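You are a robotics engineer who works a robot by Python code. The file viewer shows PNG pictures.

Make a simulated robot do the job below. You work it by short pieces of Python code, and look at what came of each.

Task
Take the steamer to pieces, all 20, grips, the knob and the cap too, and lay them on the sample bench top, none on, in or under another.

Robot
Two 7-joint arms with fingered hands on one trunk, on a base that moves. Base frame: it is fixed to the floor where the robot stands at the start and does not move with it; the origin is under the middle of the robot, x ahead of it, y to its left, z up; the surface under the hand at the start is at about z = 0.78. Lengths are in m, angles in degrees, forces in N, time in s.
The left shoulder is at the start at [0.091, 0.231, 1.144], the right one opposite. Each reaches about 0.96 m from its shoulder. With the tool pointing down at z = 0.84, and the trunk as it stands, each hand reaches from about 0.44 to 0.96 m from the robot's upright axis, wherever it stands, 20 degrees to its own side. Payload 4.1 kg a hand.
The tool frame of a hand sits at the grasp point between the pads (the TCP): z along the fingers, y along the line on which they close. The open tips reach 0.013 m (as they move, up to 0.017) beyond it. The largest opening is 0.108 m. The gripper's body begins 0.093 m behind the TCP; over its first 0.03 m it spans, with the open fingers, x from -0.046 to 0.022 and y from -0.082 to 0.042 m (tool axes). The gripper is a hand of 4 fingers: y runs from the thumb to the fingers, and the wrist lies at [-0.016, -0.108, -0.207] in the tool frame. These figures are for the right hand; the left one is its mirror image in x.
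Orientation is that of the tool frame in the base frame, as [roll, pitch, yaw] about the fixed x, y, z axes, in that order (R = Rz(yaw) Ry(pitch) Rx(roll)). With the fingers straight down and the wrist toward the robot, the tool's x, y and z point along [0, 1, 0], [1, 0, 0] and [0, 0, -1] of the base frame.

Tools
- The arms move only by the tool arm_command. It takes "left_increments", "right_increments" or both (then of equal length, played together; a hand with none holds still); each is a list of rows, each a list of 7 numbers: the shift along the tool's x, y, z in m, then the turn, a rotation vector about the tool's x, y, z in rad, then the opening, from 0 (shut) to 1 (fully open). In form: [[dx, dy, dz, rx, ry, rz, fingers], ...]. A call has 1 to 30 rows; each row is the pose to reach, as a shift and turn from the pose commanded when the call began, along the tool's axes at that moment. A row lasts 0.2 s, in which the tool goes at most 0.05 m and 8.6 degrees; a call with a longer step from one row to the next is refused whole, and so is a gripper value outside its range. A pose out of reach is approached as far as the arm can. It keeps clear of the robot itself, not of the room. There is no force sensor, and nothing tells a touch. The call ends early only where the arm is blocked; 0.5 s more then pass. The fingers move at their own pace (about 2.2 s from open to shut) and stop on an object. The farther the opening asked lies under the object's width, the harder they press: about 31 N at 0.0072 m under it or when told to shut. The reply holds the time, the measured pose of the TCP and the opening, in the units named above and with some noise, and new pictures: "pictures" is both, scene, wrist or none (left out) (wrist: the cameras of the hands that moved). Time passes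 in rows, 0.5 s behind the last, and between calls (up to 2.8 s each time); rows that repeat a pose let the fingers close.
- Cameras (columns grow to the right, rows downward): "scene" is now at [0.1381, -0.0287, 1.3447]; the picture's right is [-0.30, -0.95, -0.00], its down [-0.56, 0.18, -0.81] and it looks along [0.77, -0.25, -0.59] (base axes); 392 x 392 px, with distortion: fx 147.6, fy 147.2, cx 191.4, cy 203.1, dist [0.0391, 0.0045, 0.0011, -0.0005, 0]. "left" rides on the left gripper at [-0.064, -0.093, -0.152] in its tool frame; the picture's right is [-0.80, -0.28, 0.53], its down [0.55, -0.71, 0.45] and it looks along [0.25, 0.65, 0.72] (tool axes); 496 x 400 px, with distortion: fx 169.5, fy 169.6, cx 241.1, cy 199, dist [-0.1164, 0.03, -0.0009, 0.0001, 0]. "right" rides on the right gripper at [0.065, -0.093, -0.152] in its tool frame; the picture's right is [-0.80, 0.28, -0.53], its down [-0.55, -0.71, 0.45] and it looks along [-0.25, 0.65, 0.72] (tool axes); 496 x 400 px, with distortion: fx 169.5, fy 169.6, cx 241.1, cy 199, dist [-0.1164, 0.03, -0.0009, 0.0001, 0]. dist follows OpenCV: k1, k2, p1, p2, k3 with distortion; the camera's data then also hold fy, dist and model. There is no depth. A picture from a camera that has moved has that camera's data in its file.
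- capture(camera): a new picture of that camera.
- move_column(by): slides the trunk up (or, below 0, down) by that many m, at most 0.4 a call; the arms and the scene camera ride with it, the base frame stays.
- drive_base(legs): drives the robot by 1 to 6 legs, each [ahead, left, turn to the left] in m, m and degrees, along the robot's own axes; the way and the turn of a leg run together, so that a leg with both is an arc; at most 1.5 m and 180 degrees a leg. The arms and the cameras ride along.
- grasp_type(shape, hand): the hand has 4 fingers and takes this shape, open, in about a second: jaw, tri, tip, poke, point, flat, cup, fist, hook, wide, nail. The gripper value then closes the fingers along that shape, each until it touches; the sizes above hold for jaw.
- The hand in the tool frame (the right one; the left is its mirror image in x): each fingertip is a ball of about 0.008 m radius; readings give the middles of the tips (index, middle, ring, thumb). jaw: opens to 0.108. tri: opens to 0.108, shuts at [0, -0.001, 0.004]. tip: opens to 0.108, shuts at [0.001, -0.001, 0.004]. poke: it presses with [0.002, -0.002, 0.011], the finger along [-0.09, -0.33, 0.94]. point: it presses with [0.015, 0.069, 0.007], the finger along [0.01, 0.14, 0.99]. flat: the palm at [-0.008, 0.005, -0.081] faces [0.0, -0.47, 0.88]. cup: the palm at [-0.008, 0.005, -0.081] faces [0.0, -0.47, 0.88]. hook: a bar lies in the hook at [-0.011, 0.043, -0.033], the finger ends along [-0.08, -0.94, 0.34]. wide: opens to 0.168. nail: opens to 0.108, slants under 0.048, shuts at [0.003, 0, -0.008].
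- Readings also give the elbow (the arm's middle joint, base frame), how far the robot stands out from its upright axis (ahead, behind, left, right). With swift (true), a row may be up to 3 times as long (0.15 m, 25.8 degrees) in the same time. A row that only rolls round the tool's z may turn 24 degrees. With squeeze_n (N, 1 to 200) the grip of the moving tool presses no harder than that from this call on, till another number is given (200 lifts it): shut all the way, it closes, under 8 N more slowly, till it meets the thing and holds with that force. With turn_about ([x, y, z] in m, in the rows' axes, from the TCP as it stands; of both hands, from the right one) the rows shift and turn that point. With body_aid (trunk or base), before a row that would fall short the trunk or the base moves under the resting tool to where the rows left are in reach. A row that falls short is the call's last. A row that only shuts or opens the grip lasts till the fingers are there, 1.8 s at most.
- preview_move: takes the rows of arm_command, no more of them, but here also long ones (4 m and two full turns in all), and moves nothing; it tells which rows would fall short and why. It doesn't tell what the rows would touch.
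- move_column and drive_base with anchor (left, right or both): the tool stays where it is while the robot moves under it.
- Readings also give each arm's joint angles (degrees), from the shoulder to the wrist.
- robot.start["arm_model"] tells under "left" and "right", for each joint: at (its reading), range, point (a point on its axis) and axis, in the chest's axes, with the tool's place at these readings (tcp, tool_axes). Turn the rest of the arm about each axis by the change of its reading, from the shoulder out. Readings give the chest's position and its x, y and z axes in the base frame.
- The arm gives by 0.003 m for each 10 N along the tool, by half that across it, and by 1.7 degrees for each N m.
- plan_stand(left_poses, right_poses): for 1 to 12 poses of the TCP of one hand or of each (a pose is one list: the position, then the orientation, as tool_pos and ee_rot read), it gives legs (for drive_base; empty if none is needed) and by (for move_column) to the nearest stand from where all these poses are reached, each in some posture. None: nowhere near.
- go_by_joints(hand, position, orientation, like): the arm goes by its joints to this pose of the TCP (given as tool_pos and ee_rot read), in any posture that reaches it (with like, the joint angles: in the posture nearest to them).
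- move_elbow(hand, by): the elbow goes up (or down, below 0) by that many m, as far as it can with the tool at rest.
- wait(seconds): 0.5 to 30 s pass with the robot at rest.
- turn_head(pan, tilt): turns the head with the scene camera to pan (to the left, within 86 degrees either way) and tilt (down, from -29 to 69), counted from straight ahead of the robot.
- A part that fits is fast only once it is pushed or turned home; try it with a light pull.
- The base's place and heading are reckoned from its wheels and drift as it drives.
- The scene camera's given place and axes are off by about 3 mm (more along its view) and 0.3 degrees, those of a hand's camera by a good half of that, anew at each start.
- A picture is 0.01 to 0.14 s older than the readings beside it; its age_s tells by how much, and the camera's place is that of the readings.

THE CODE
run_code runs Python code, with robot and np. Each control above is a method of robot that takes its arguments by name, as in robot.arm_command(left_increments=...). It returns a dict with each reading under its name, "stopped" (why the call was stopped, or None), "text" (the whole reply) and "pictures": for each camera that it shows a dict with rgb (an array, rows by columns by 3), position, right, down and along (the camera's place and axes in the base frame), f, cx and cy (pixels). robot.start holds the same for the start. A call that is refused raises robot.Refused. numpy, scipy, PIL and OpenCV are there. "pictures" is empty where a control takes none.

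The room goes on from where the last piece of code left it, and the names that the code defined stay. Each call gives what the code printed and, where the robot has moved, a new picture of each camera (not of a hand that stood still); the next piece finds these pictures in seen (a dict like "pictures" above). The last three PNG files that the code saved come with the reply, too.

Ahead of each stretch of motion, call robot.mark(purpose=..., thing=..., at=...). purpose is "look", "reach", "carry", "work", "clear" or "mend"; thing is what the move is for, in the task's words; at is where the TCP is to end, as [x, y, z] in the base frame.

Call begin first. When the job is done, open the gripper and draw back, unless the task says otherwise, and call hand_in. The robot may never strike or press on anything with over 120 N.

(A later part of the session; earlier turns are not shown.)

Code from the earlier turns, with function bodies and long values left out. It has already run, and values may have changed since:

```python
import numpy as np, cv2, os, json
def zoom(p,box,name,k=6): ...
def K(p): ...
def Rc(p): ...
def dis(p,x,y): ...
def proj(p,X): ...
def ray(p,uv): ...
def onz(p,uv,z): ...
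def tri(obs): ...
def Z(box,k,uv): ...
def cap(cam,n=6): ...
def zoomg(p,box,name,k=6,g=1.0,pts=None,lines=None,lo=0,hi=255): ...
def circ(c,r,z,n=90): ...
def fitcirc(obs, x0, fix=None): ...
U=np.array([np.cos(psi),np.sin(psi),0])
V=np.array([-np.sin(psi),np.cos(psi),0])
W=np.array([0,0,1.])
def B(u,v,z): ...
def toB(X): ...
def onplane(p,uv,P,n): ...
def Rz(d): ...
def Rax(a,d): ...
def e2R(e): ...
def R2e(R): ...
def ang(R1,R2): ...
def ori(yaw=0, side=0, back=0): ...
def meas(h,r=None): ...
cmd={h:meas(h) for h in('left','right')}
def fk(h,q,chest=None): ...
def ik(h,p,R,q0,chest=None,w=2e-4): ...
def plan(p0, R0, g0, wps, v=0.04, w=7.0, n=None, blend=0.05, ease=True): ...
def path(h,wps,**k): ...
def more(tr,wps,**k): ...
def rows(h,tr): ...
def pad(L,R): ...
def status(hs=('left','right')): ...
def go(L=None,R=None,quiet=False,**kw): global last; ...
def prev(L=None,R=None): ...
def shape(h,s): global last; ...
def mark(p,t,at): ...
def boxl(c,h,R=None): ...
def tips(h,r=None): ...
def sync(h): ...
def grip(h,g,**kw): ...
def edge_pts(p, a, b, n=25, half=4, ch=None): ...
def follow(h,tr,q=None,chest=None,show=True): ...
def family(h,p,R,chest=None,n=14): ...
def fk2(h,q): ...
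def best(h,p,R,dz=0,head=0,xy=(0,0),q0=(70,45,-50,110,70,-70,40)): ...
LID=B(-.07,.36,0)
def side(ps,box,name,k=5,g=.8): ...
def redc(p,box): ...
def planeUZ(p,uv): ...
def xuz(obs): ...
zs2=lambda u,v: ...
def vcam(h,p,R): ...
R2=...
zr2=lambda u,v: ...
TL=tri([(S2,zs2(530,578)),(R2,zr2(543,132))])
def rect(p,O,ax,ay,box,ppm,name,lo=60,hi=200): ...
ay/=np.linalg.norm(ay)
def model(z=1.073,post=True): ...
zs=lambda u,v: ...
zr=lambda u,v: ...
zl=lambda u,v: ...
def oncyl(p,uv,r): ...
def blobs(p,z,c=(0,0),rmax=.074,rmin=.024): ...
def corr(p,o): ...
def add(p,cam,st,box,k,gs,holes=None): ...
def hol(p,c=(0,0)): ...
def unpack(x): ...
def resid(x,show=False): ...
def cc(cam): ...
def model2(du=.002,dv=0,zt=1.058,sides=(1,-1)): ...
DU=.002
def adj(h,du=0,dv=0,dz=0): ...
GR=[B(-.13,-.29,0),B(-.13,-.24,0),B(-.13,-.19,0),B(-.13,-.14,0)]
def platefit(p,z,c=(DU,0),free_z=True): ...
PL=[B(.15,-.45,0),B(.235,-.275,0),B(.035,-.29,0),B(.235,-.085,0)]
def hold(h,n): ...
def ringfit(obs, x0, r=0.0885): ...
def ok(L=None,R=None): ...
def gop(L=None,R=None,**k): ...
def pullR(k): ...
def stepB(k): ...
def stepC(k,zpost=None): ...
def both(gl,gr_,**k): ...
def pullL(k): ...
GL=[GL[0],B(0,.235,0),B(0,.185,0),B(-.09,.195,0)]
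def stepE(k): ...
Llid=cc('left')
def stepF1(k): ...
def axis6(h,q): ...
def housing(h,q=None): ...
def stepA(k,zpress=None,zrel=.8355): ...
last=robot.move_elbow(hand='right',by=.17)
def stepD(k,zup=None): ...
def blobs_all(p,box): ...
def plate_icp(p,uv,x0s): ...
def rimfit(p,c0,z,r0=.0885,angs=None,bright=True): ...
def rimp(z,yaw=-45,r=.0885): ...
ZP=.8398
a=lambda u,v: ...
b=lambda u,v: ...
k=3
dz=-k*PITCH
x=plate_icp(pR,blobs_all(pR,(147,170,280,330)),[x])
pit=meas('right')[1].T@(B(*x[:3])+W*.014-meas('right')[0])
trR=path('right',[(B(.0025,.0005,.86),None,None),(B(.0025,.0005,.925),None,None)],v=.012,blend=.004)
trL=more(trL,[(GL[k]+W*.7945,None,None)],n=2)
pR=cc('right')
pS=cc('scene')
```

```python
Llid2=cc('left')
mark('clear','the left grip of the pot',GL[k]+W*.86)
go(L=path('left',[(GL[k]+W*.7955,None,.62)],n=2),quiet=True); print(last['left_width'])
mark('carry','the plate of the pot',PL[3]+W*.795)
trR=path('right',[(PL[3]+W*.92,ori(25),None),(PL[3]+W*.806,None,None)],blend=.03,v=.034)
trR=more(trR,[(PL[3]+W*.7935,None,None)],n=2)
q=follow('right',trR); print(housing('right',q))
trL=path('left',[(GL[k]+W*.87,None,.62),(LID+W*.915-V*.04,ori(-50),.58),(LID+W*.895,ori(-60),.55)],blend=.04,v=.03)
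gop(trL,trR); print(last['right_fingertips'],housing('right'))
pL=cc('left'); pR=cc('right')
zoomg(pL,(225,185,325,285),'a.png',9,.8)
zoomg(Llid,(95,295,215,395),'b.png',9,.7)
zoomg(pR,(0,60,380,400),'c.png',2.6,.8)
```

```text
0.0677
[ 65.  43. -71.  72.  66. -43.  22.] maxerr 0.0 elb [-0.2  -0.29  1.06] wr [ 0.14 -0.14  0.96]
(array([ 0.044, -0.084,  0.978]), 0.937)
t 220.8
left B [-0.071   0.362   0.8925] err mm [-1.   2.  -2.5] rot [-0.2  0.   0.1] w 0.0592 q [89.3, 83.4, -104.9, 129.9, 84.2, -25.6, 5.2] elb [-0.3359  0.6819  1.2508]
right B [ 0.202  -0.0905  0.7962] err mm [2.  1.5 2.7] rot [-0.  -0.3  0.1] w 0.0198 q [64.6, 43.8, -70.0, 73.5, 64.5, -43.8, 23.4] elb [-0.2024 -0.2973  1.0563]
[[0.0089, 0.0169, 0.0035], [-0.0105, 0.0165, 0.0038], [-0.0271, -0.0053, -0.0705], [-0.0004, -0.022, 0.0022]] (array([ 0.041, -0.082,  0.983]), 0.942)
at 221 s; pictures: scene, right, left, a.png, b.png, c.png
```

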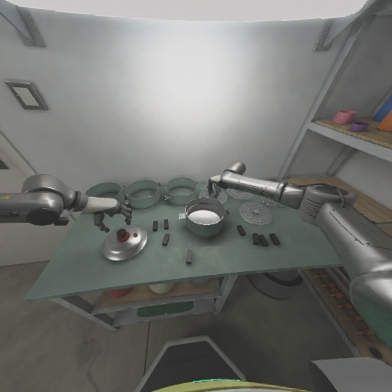

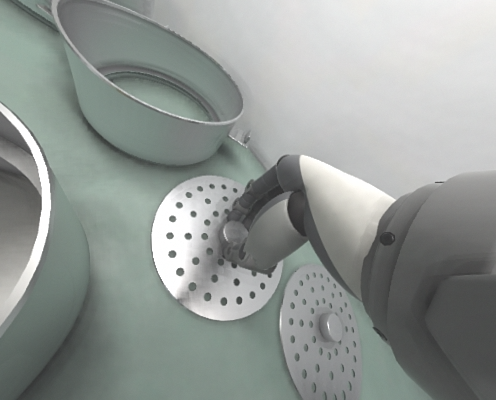

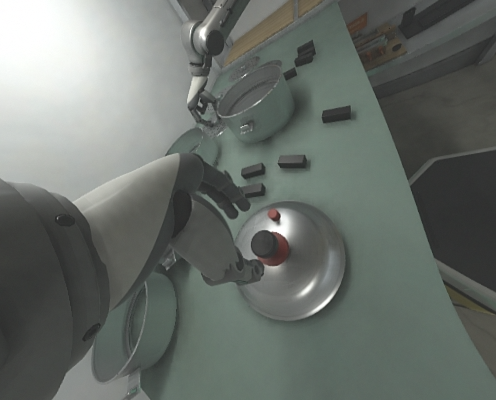

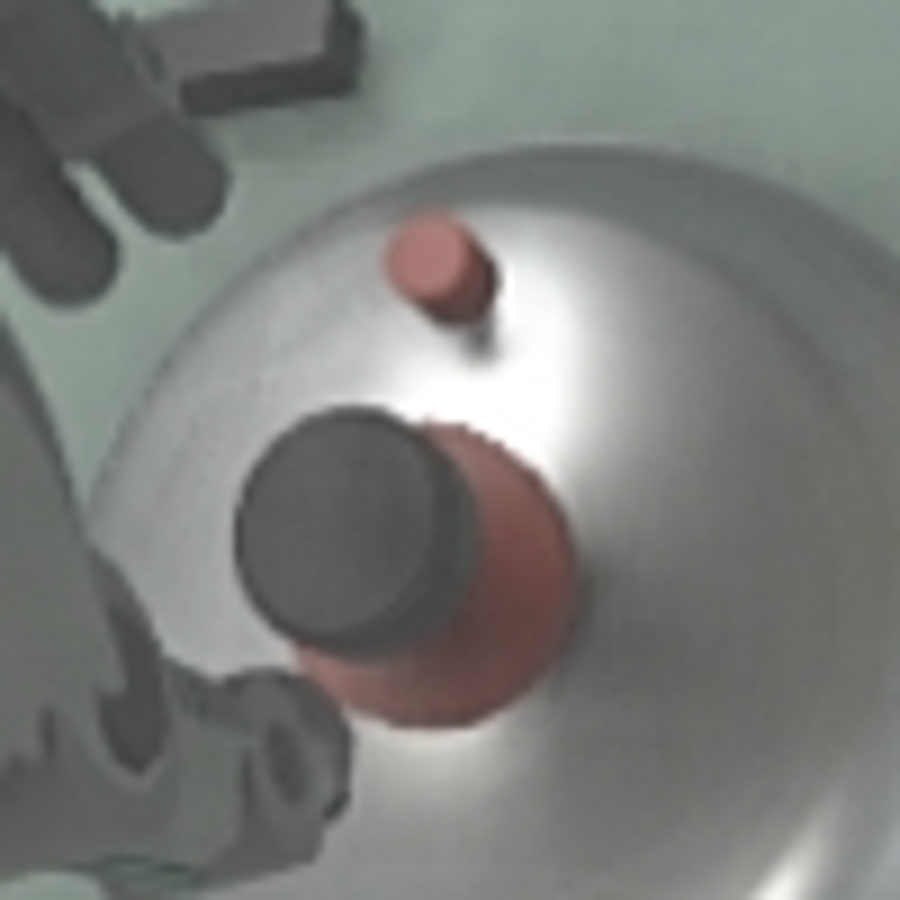

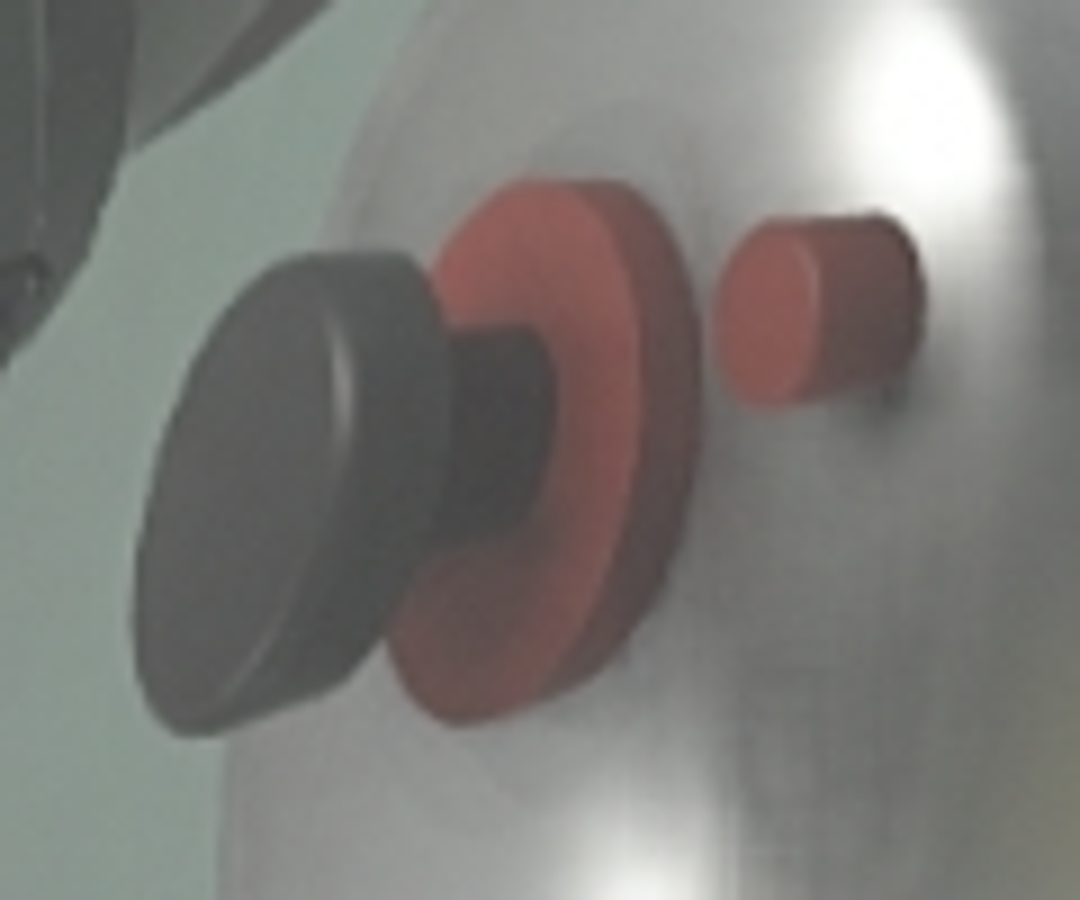

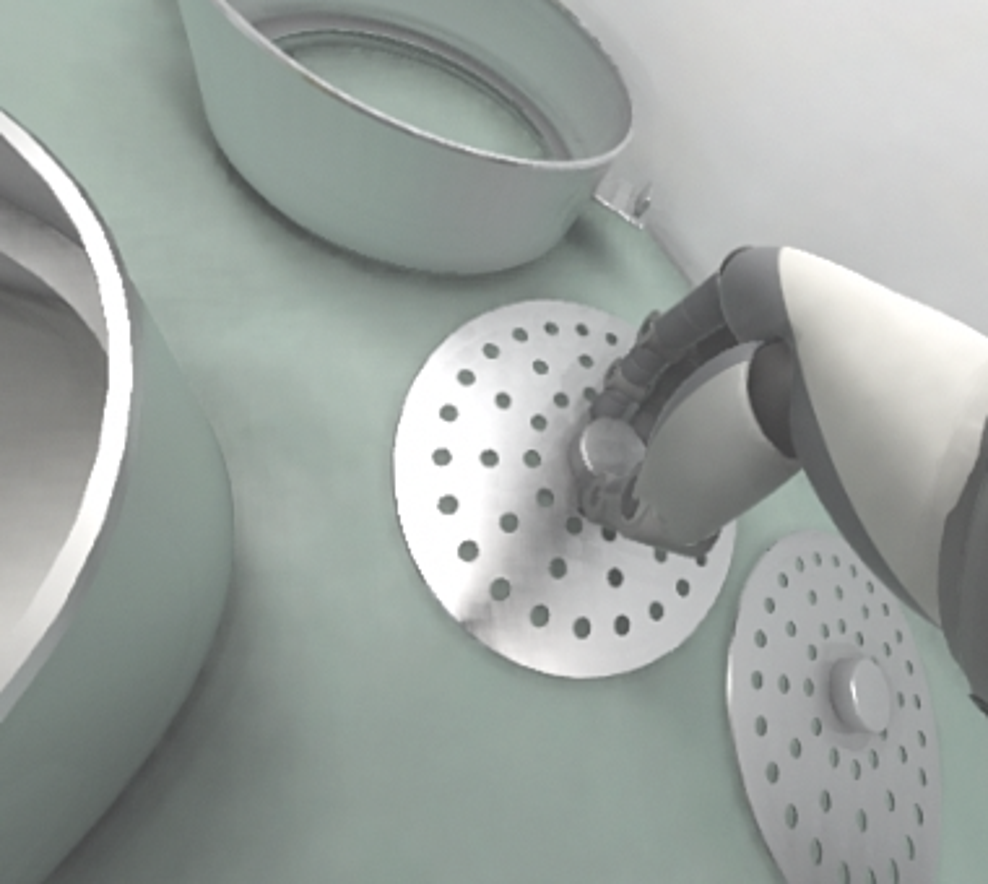

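```python
a=lambda q:Z((225,185),9,q); b=lambda q:Z((95,295),9,q)
def fc(qa,qb,x0,fix=None,nm=''):
    x,res=fitcirc([(pL,a(q)) for q in qa]+[(Llid,b(q)) for q in qb],x0,fix); print(nm,toB([x[0],x[1],x[3]]),'r',round(x[2],4),'res',np.abs(res).max()); return x
L0=LID[:2]
kt=fc([(234,535),(265,450),(345,405),(410,435),(440,510),(415,600),(345,648),(270,620)],[(310,255),(345,370),(325,520),(270,660),(190,738),(133,600),(160,460),(230,320)],[*L0,.0175,.85],nm='knob top')
kb=fc([(470,480),(480,545),(450,620),(390,660)],[(420,265),(453,380),(435,540),(385,640),(340,683)],[*kt[:2],.0175,.84],{0:kt[0],1:kt[1],2:kt[2]},nm='knob head bottom')
dt=fc([(440,422),(520,470),(562,560),(530,665),(440,722),(350,705),(298,655)],[(540,180),(615,230),(640,380),(610,550),(540,680),(460,728),(388,640),(435,268)],[*L0,.023,.822],nm='disc top')
db=fc([(578,570),(545,675),(450,730)],[(630,185),(690,280),(702,400),(670,570),(600,668)],[*dt[:2],.023,.816],{0:dt[0],1:dt[1],2:dt[2]},nm='disc bottom')
nk=fc([],[(535,328),(557,400),(545,480),(510,535)],[*dt[:2],.01,dt[3]],{0:dt[0],1:dt[1],3:dt[3]},nm='neck')
ct=fc([(387,260),(405,222),(440,210),(467,245),(455,285),(420,299)],[(780,218),(815,260),(818,330),(790,398),(745,402),(716,330),(735,255)],[*B(-.07,.31,0)[:2],.007,.83],nm='cap top')
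cb=fc([(498,275),(485,312),(450,326)],[(880,212),(918,255),(923,315),(895,368)],[*ct[:2],.007,.82],{0:ct[0],1:ct[1],2:ct[2]},nm='cap bottom')
x,res=fitcirc([(pL,q) for q in[(290,201),(325,212),(345,245),(340,285),(315,313),(280,320),(250,307),(255,213)]],[*L0,.09,.79],{2:.09}); print('rim',toB([x[0],x[1],x[3]]),res)
```

```text
knob top [-0.0699  0.3605  0.8507] r 0.0169 res 1.4
knob head bottom [-0.0699  0.3605  0.8394] r 0.0169 res 0.9
disc top [-0.0697  0.3605  0.8235] r 0.0237 res 0.9
disc bottom [-0.0697  0.3605  0.8154] r 0.0237 res 0.5
neck [-0.0697  0.3605  0.8235] r 0.0098 res 0.2
cap top [-0.0702  0.31    0.8294] r 0.0076 res 0.5
cap bottom [-0.0702  0.31    0.8164] r 0.0076 res 0.6
rim [-0.0724  0.3617  0.7921] [-1.2  1.5  0.8 -0.9 -0.9 -0.5  1.4 -0.4]
at 221 s; pictures: none, as the robot has not moved
```

```python
LC=B(-.070,.3605,0)
mark('clear','the plate of the pot',PL[3]+W*.93)
go(R=path('right',[(PL[3]+W*.796,None,.48)],n=2),quiet=True); print(last['right_width'])
go(R=path('right',[(PL[3]+W*.87,None,.5),(B(.10,-.06,.96),ori(22,0,5),.5)],v=.04))
mark('reach','the lid, to hold it down',LC+U*-.043+V*-.02+W*.824)
shape('right','poke')
H=LC-U*.043-V*.02; RP=ori(15,0,25)
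trR=path('right',[(B(-.08,.2,.96),ori(18,0,20),None),(H+W*.90,RP,None),(H+W*.835,None,None)],blend=.06,v=.04)
q=follow('right',trR); print(housing('right',q))
trL=path('left',[(LC+W*.885,ori(-90),.52),(LC+W*.848,None,.48)],v=.03)
q=follow('left',trL); print(housing('left',q))
r=prev(trL,trR)
```

```text
0.0303
t 224.6
right B [ 0.1022 -0.0592  0.9596] err mm [ 2.2  0.8 -0.4] rot [-0.   0.1 -0.2] w 0.0544 q [67.8, 59.9, -64.3, 109.5, 55.3, -58.9, 49.2] elb [-0.2451 -0.3729  1.1323]
poke 0.0002 [[0.002, 0.0045, 0.0049], [-0.0098, -0.0028, -0.0485], [-0.0267, -0.0071, -0.0562], [0.0061, -0.0019, -0.0418]]
[ 65.   4. -93. 105.  -1. -97. 101.] maxerr 0.0 elb [-0.19 -0.05  0.97] wr [-0.24  0.29  0.95]
(array([-0.326,  0.247,  0.893]), 0.872)
[ 79.  75. -91. 115. 121. -41. -53.] maxerr 0.0 elb [-0.29  0.66  1.21] wr [-0.05  0.44  1.01]
(array([-0.112,  0.407,  1.102]), 1.065)
every row is in reach
left fingertips at the last pose, as now bent (base frame): [[0.555, 0.117, 0.842], [0.573, 0.113, 0.843], [0.601, 0.152, 0.907], [0.585, 0.186, 0.844]]
right fingertips at the last pose, as now bent (base frame): [[0.534, 0.143, 0.832], [0.503, 0.13, 0.878], [0.497, 0.113, 0.882], [0.508, 0.146, 0.872]]
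at 226 s; pictures: scene, right
```

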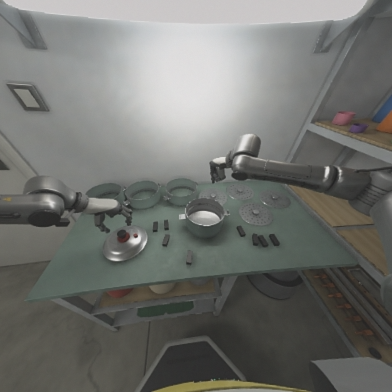

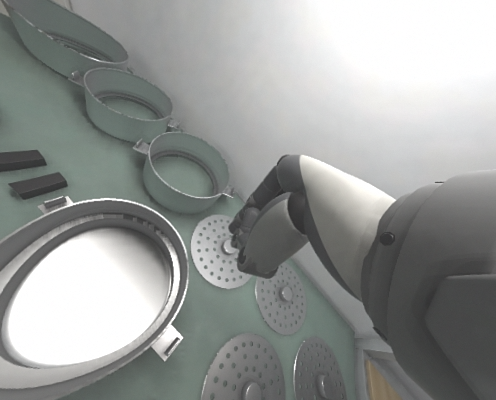

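```python
adj('right',du=.0015,dv=.0005); adj('left',dv=.001,dz=-.0015)
trR=path('right',[(B(-.09,.19,.95),ori(18,0,20),None),(H-U*.02+W*.885,RP,None),(H-U*.005+W*.85,None,None)],blend=.05,v=.038)
trL=path('left',[(LC+W*.885,ori(-90),.52)],n=8)
gop(trL,trR); print(housing('right'),housing('left'))
pL,pR,pS=cc('left'),cc('right'),cc('scene')
lidl=[circ(LC,.017,.8507),circ(LC,.0237,.8235),circ(B(-.0702,.31,0),.0076,.8294),circ(LC,.09,.79)]
zoomg(pL,(200,130,420,350),'a.png',4.5,.8,lines=lidl,pts=np.r_[tips('left'),tips('right')])
zoomg(pR,(130,100,330,330),'b.png',4.5,.8,lines=lidl,pts=np.r_[tips('left'),tips('right')])
```

```text
t 230.0
left B [-0.0718  0.3609  0.8846] err mm [-1.8  0.4 -0.4] rot [-0.3 -0.  -0. ] w 0.0563 q [84.5, 77.5, -92.6, 116.8, 124.6, -42.6, -52.7] elb [-0.302   0.6627  1.2334]
right B [-0.118   0.341   0.8514] err mm [0.  0.5 1.4] rot [-0.   0.2 -0.1] w 0.0002 q [66.0, 3.8, -91.1, 107.5, -0.1, -99.8, 99.9] elb [-0.1929 -0.0453  0.9771]
(array([-0.335,  0.252,  0.91 ]), 0.89) (array([-0.117,  0.411,  1.139]), 1.102)
at 230 s; pictures: scene, right, left, a.png, b.png
```

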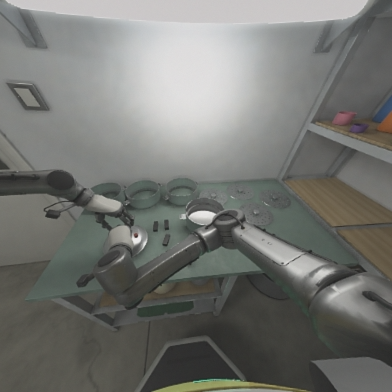

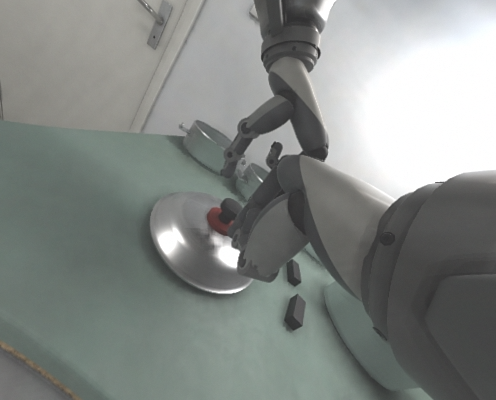

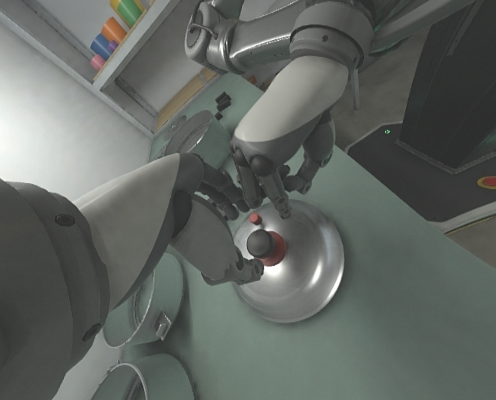

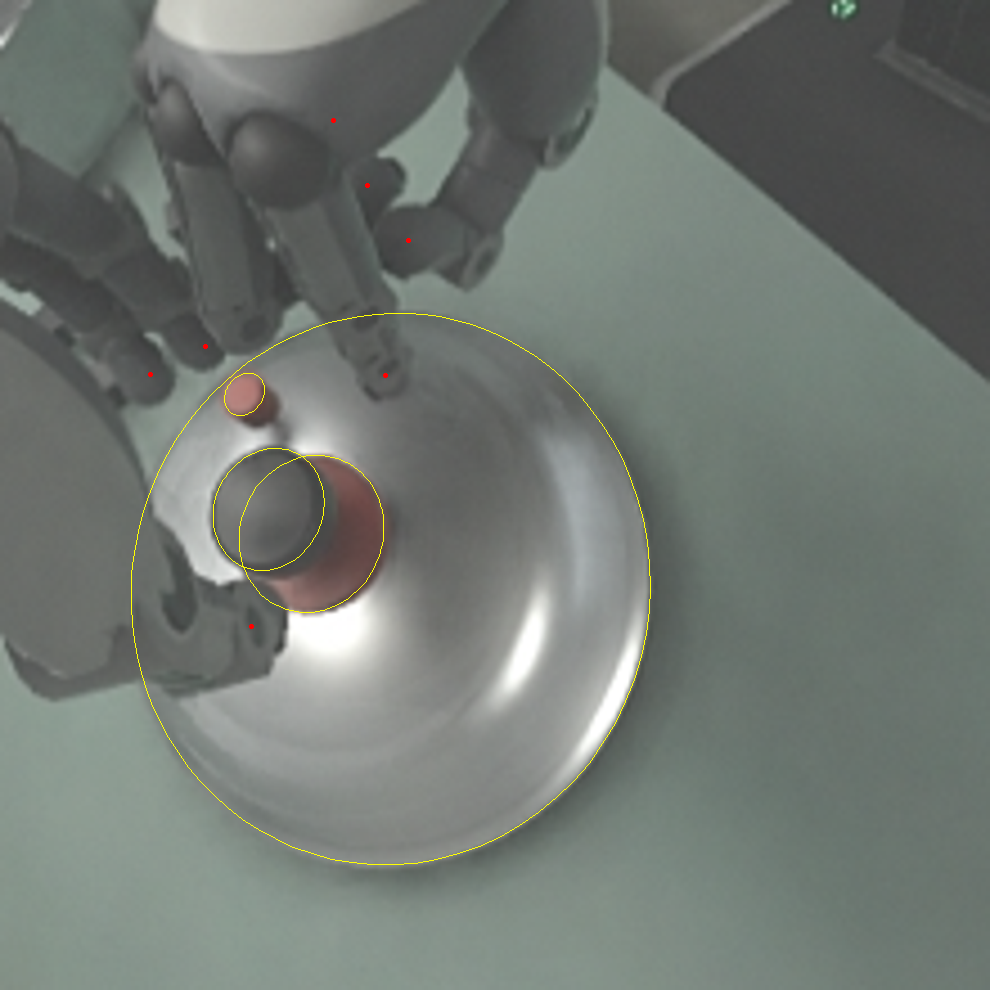

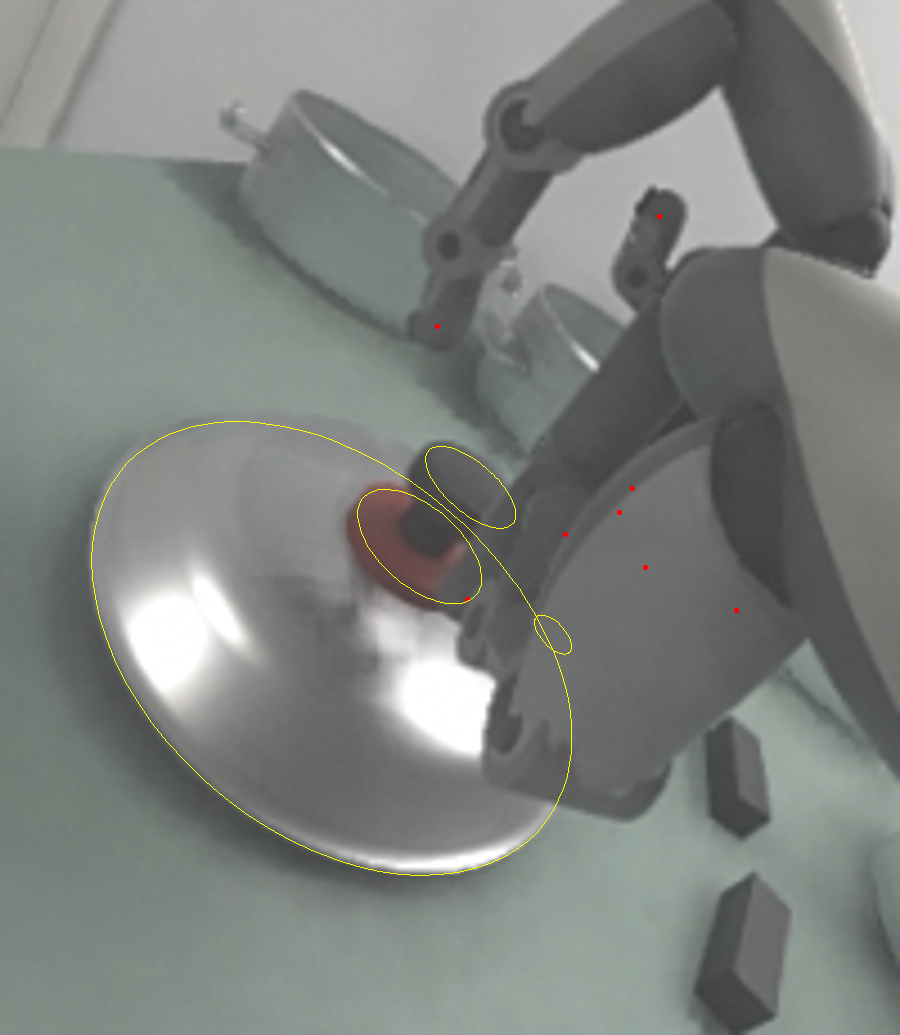

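```python
pr_,Rr_=meas('right'); pl_,Rl_=meas('left')
a=lambda q:Z((200,130),4.5,q)
for nm,q,xx in[('mid PIP',(240,322),-.0105),('mid MCP',(190,122),-.0105),('idx MCP',(280,160),.012),('idx PIP',(362,305),.006),('idx tip',(385,375),.002)]:
    X=onplane(pL,a(q),pr_+Rr_[:,0]*xx,Rr_[:,0]); print(nm,(Rr_.T@(X-pr_)).round(3),(toB(X)-toB(pr_)).round(3))
for nm,q,xx in[('L idx PIP',(115,228),-.011),('L idx DIP',(170,305),-.01)]:
    X=onplane(pL,a(q),pl_+Rl_[:,0]*xx,Rl_[:,0]); print(nm,(Rl_.T@(X-pl_)).round(3))
zoomg(pS,(80,190,180,300),'a.png',9,.8)
```

```text
mid PIP [-0.01   0.035 -0.03 ] [ 0.022 -0.005  0.042]
mid MCP [-0.01   0.037 -0.087] [ 0.    -0.011  0.094]
idx MCP [ 0.012  0.031 -0.086] [-0.01   0.01   0.091]
idx PIP [ 0.006  0.011 -0.033] [-0.005  0.005  0.034]
idx tip [0.002 0.002 0.003] [ 0.002  0.003 -0.002]
L idx PIP [-0.011  0.055 -0.031]
L idx DIP [-0.01   0.041 -0.011]
at 230 s; pictures: a.png
```

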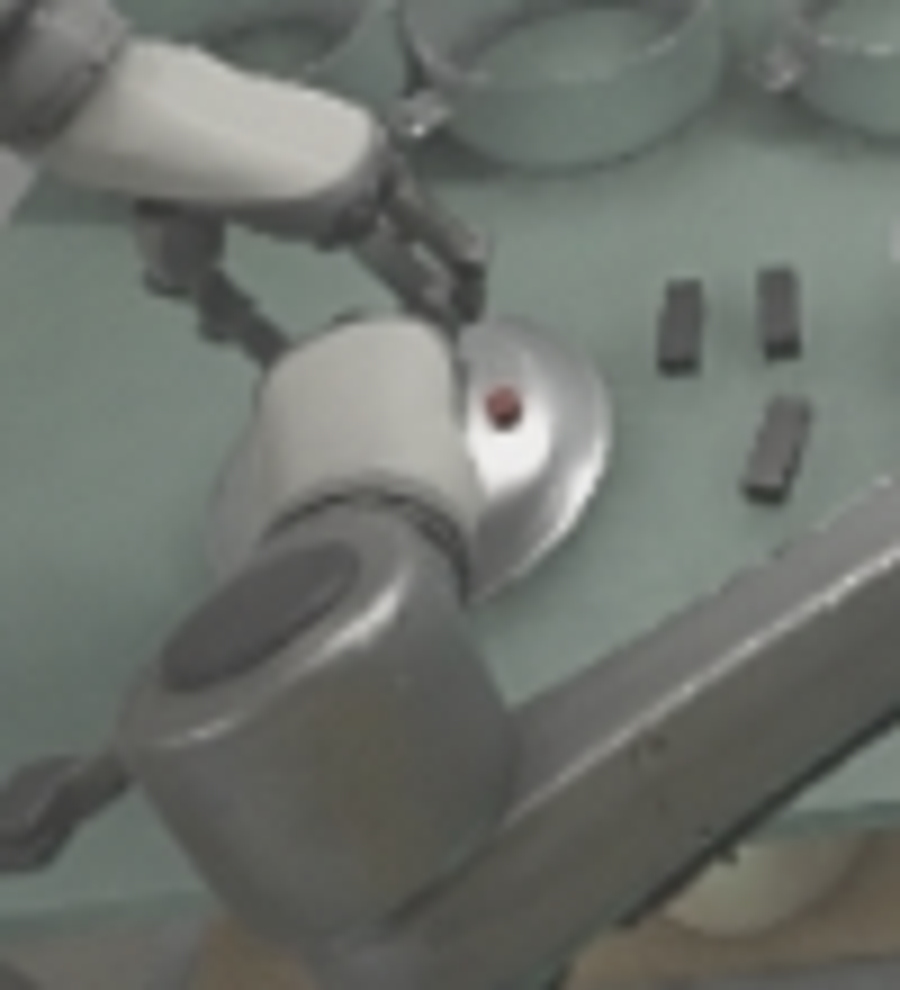

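```python
H=LC-U*.0485-V*.0167; RP=ori(10,0,35)
mark('work','hold the lid down',H+W*.822)
trR=path('right',[(H+W*.83,RP,None)],n=4); trR=more(trR,[(H+W*.8155,None,None)],n=3)
trL=path('left',[(LC+U*.001+W*.878,ori(-80),.5)],n=4)
gop(trL,trR); print(housing('right'),last['right_fingertips'])
mark('reach','the knob',LC+W*.846)
gop(path('left',[(LC+U*.001+W*.8465,None,.46)],n=4))
pL,pR=cc('left'),cc('right')
zoomg(pL,(200,150,360,330),'a.png',5.5,.8,lines=lidl,pts=np.r_[tips('left'),tips('right')]); status(['right'])
```

```text
t 231.9
left B [-0.0714  0.3608  0.8792] err mm [-2.4  0.3  1.2] rot [-0.2 -0.2 -0.2] w 0.0536 q [85.8, 78.8, -97.3, 120.8, 115.7, -34.3, -38.5] elb [-0.3069  0.6661  1.2391]
right B [-0.1217  0.3446  0.8229] err mm [-3.2  0.8  7.4] rot [ 0.3 -0.3 -0.1] w 0.0002 q [63.1, -0.6, -99.5, 99.1, -12.1, -103.6, 107.7] elb [-0.2102 -0.0232  0.953 ]
(array([-0.351,  0.26 ,  0.841]), 0.824) [[0.0023, 0.0042, 0.0047], [-0.0101, -0.0042, -0.0509], [-0.0271, -0.0079, -0.0599], [0.0058, -0.0031, -0.0442]]
t 233.2
left B [-0.0705  0.3618  0.8474] err mm [-1.5  1.3  0.9] rot [-0.2 -0.1 -0.2] w 0.0502 q [82.5, 77.1, -98.1, 119.6, 113.3, -31.8, -39.2] elb [-0.3021  0.6634  1.2233]
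right B [-0.1211  0.3439  0.8225] err mm [-2.6  0.1  7. ] rot [ 0.3 -0.5 -0.5] w 0.0002 q [63.1, -0.5, -99.4, 99.1, -12.1, -103.7, 107.7] elb [-0.2111 -0.0222  0.9562]
at 233 s; pictures: scene, right, left, a.png
```

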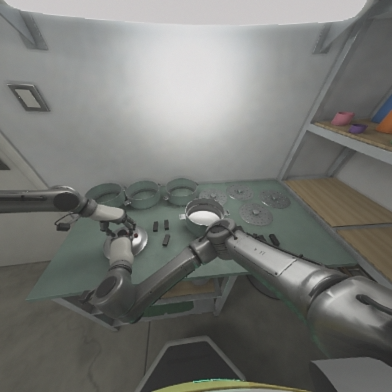

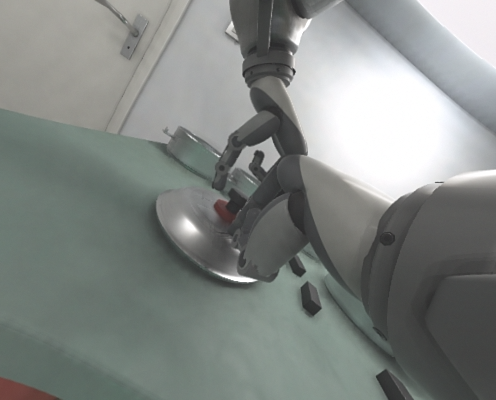

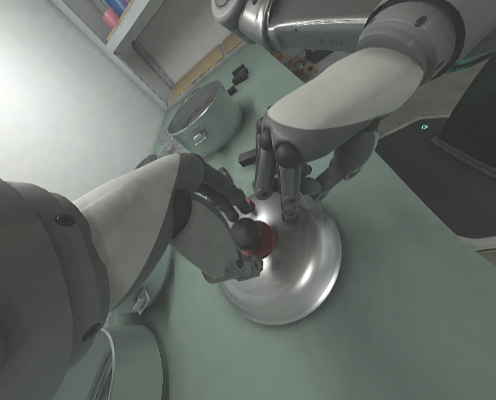

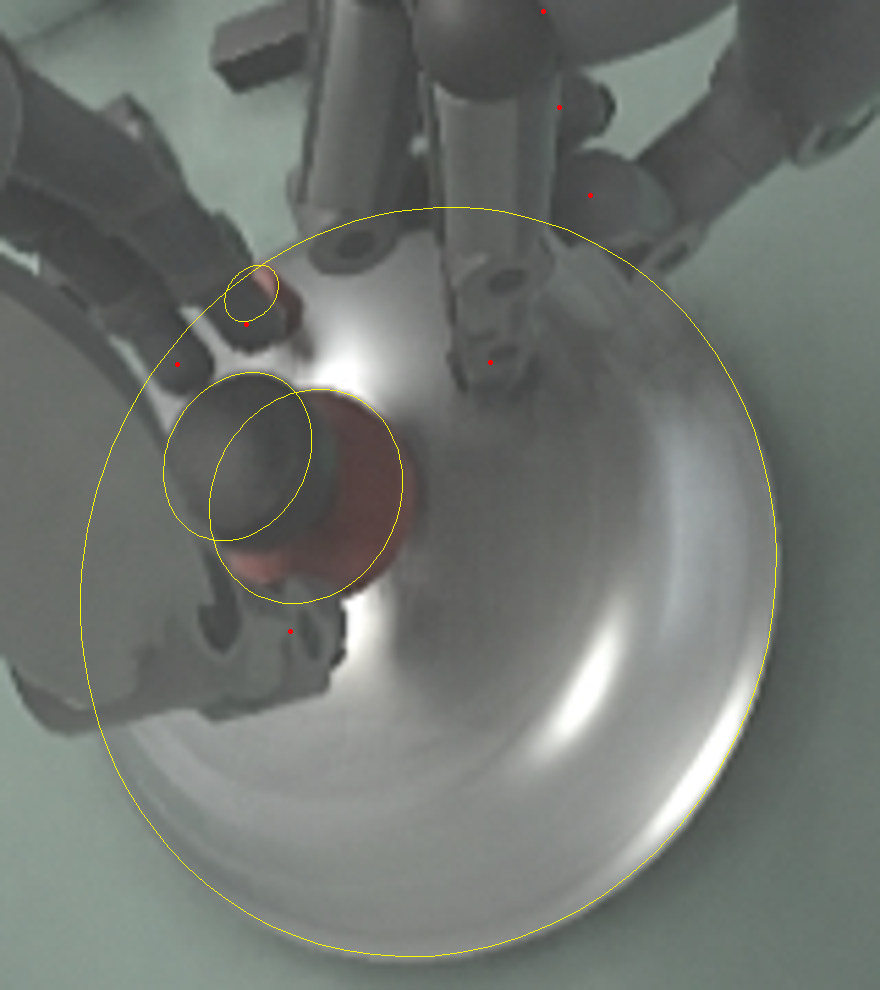

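```python
grip('left',0,squeeze_n=30); print(last['left_fingertips'])
pa=cc('right')
mark('work','pull the knob off',LC+W*.885)
go(L=path('left',[(cmd['left'][0]+W*.009,None,None)],n=3)); status(['right']); print(last['left_fingertips'])
pb=cc('right'); side([pa,pb],(145,150,275,290),'a.png',5)
```

```text
t 235.1
left B [-0.0706  0.3618  0.8477] err mm [-1.6  1.3  1.2] rot [-0.2 -0.1 -0.3] w 0.0245 q [82.5, 77.1, -98.0, 119.7, 113.4, -31.8, -39.2] elb [-0.3042  0.6657  1.2253]
[[-0.01, 0.0205, 0.0039], [0.0099, 0.0223, 0.0028], [0.0262, -0.0068, -0.0658], [0.001, -0.0211, 0.0037]]
t 236.2
left B [-0.0728  0.3616  0.85  ] err mm [-3.8  1.1 -5.5] rot [-0.1  0.3 -0.1] w 0.0233 q [82.8, 77.3, -97.9, 119.9, 113.4, -32.3, -38.6] elb [-0.302   0.6651  1.2262]
right B [-0.1193  0.344   0.8241] err mm [-0.8  0.2  8.6] rot [ 0.4 -0.5 -0.4] w 0.0002 q [63.2, -0.5, -99.3, 99.2, -12.2, -103.7, 107.7] elb [-0.2107 -0.0242  0.9539]
[[-0.0085, 0.0198, 0.0038], [0.0112, 0.0217, 0.0038], [0.0267, -0.0048, -0.071], [0.001, -0.0211, 0.0037]]
at 236 s; pictures: scene, left, a.png
```

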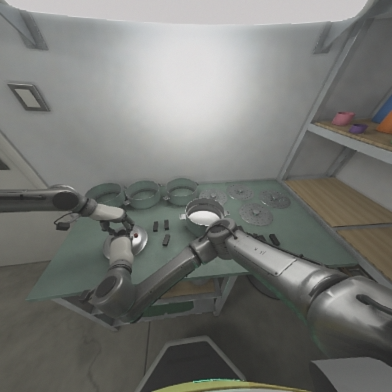

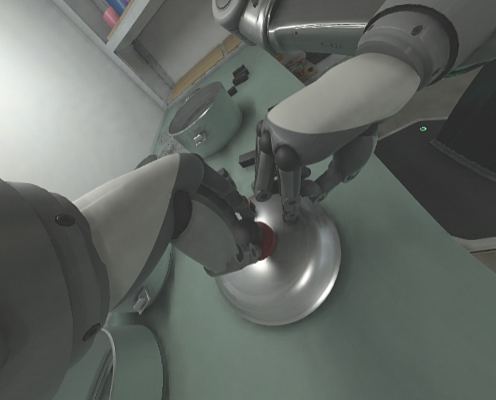

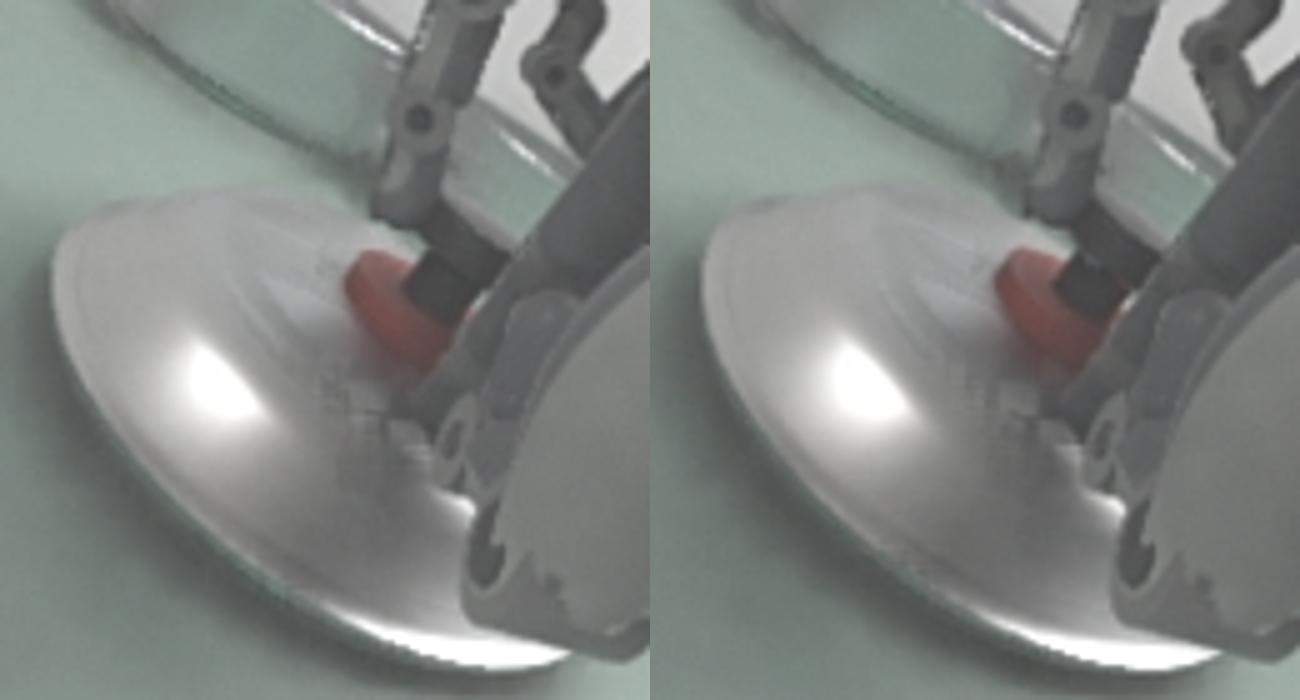

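```python
p0=cmd['left'][0]-W*.0075
mark('work','unscrew the knob',p0)
pa=cc('left'); pra=cc('right')
tr=path('left',[(p0,None,None)],n=2); tr=more(tr,[(p0,ori(-55),None)],w=6)
gop(tr); status(['right']); print(last['left_fingertips'],last['right_fingertips'])
print(last['text'].split('left joints allow')[-1][:60])
pb=cc('left'); prb=cc('right'); side([pra,prb],(145,150,275,290),'a.png',5)
zoomg(pb,(200,150,360,330),'b.png',5.5,.8,lines=lidl,pts=np.r_[tips('left'),tips('right')])
```

```text
t 238.3
left B [-0.0702  0.3607  0.8478] err mm [-1.2  0.2 -0.2] rot [-0.3  0.2 -0.1] w 0.0229 q [79.9, 80.4, -104.9, 128.4, 61.6, -22.8, 24.1] elb [-0.3256  0.6823  1.2149]
right B [-0.1211  0.3471  0.8237] err mm [-2.6  3.3  8.2] rot [ 0.5 -0.4 -0.2] w 0.0002 q [63.1, -0.6, -99.4, 99.1, -12.2, -103.5, 107.8] elb [-0.2134 -0.0228  0.9542]
[[-0.0085, 0.0198, 0.0038], [0.0105, 0.0208, 0.0051], [0.0267, -0.0048, -0.071], [0.0011, -0.0216, 0.003]] [[0.0033, -0.0016, 0.0034], [-0.0101, -0.0042, -0.0509], [-0.0271, -0.0079, -0.0599], [0.0058, -0.0031, -0.0442]]
 a turn about the tool's z of: [0.0, -140.0]
trunk travel le
at 238 s; pictures: scene, left, a.png, b.png
```

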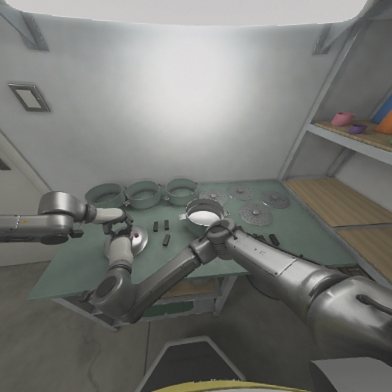

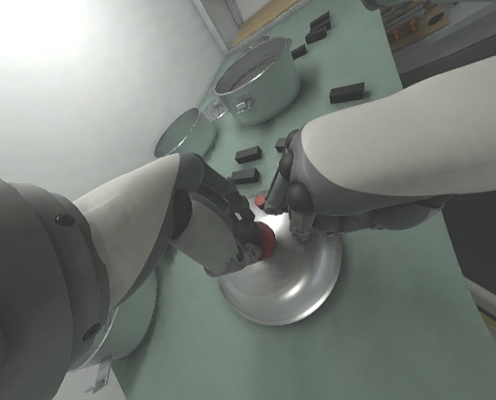

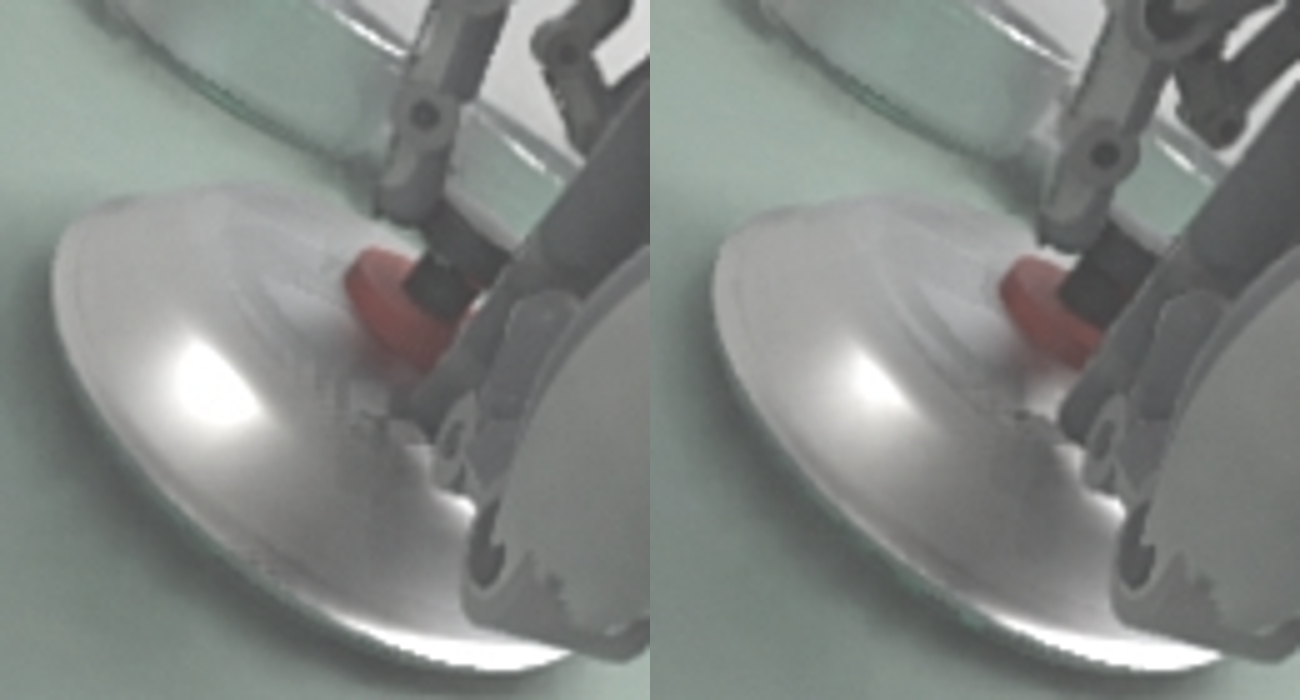

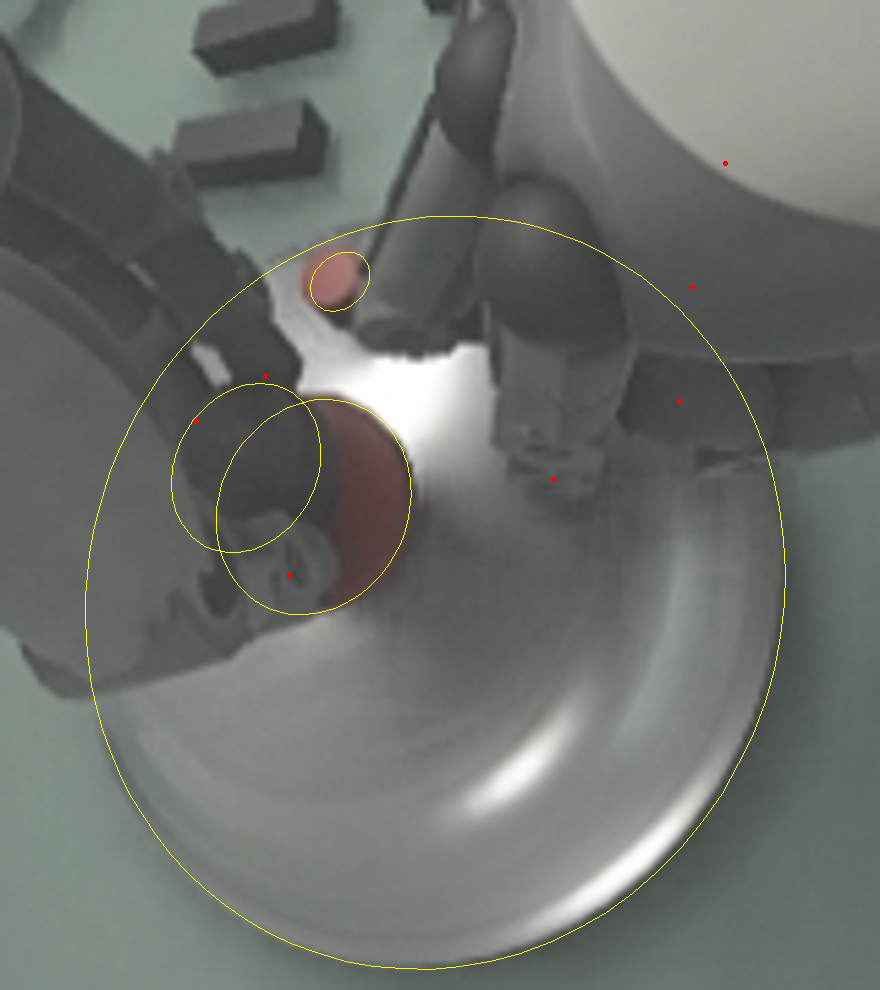

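```python
rect(R2,TL[0],-V,ay,(0.065,.19,.275,.29),6000,'a.png',lo=90,hi=190)
im=R2['rgb'].astype(float); red=np.clip((im[...,0]-(im[...,1]+im[...,2])/2-6)*8,0,255); p_=dict(R2); p_['rgb']=np.repeat(red[...,None],3,2).astype(np.uint8)
rect(p_,TL[0],-V,ay,(0.065,.19,.275,.29),6000,'b.png',lo=0,hi=255)
xy=np.array(last['robot x, y, heading'][:2]); hd=last['robot x, y, heading'][2]
q=np.array([45,60,-55,125,50,-60,35.])
for yaw in(-55,-30,0,20,40): q,e=ik('left',LC+W*.848,ori(yaw),q); print(yaw,q.round(0),round(e,3),toB(fk('left',q)[2][3]).round(2),housing('left',q))
q=np.array([45,60,-55,125,50,-60,35.])
for yaw in(-55,-90,-120,-150,-170): q,e=ik('left',LC+W*.848,ori(yaw),q); print(yaw,q.round(0),round(e,3),toB(fk('left',q)[2][3]).round(2),housing('left',q))
```

```text
-55 [ 41.  73. -53. 128.  70. -49.   9.] 0.0 [-0.36  0.7   1.08] (array([-0.204,  0.413,  1.046]), 1.004)
-30 [ 33.  68. -47. 133.  45. -62.  42.] 0.0 [-0.37  0.69  1.03] (array([-0.237,  0.392,  1.016]), 0.977)
0 [ 32.  59. -48. 136.  29. -86.  71.] 0.0 [-0.35  0.66  0.98] (array([-0.252,  0.346,  1.   ]), 0.965)
20 [  34.   52.  -49.  134.   24. -104.   87.] 0.0 [-0.33  0.63  0.96] (array([-0.248,  0.308,  0.997]), 0.963)
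40 [  44.   52.  -59.  133.   30. -115.  113.] 0.0 [-0.29  0.62  0.99] (array([-0.242,  0.286,  1.001]), 0.966)
-55 [ 41.  73. -53. 128.  70. -49.   9.] 0.0 [-0.36  0.7   1.08] (array([-0.204,  0.413,  1.046]), 1.004)
-90 [ 44.  67. -45. 115. 101. -65. -42.] 0.0 [-0.33  0.68  1.07] (array([-0.126,  0.417,  1.094]), 1.055)
-120 [ 50.  60. -46. 104. 111. -85. -70.] 0.0 [-0.28  0.64  1.06] (array([-0.067,  0.399,  1.11 ]), 1.075)
-150 [  56.   53.  -49.   98.  113. -102.  -93.] 0.0 [-0.24  0.6   1.06] (array([-0.033,  0.357,  1.113]), 1.08)
-170 [  59.   49.  -52.   96.  111. -112. -107.] 0.0 [-0.23  0.58  1.06] (array([-0.028,  0.322,  1.111]), 1.076)
at 238 s; pictures: a.png, b.png
```

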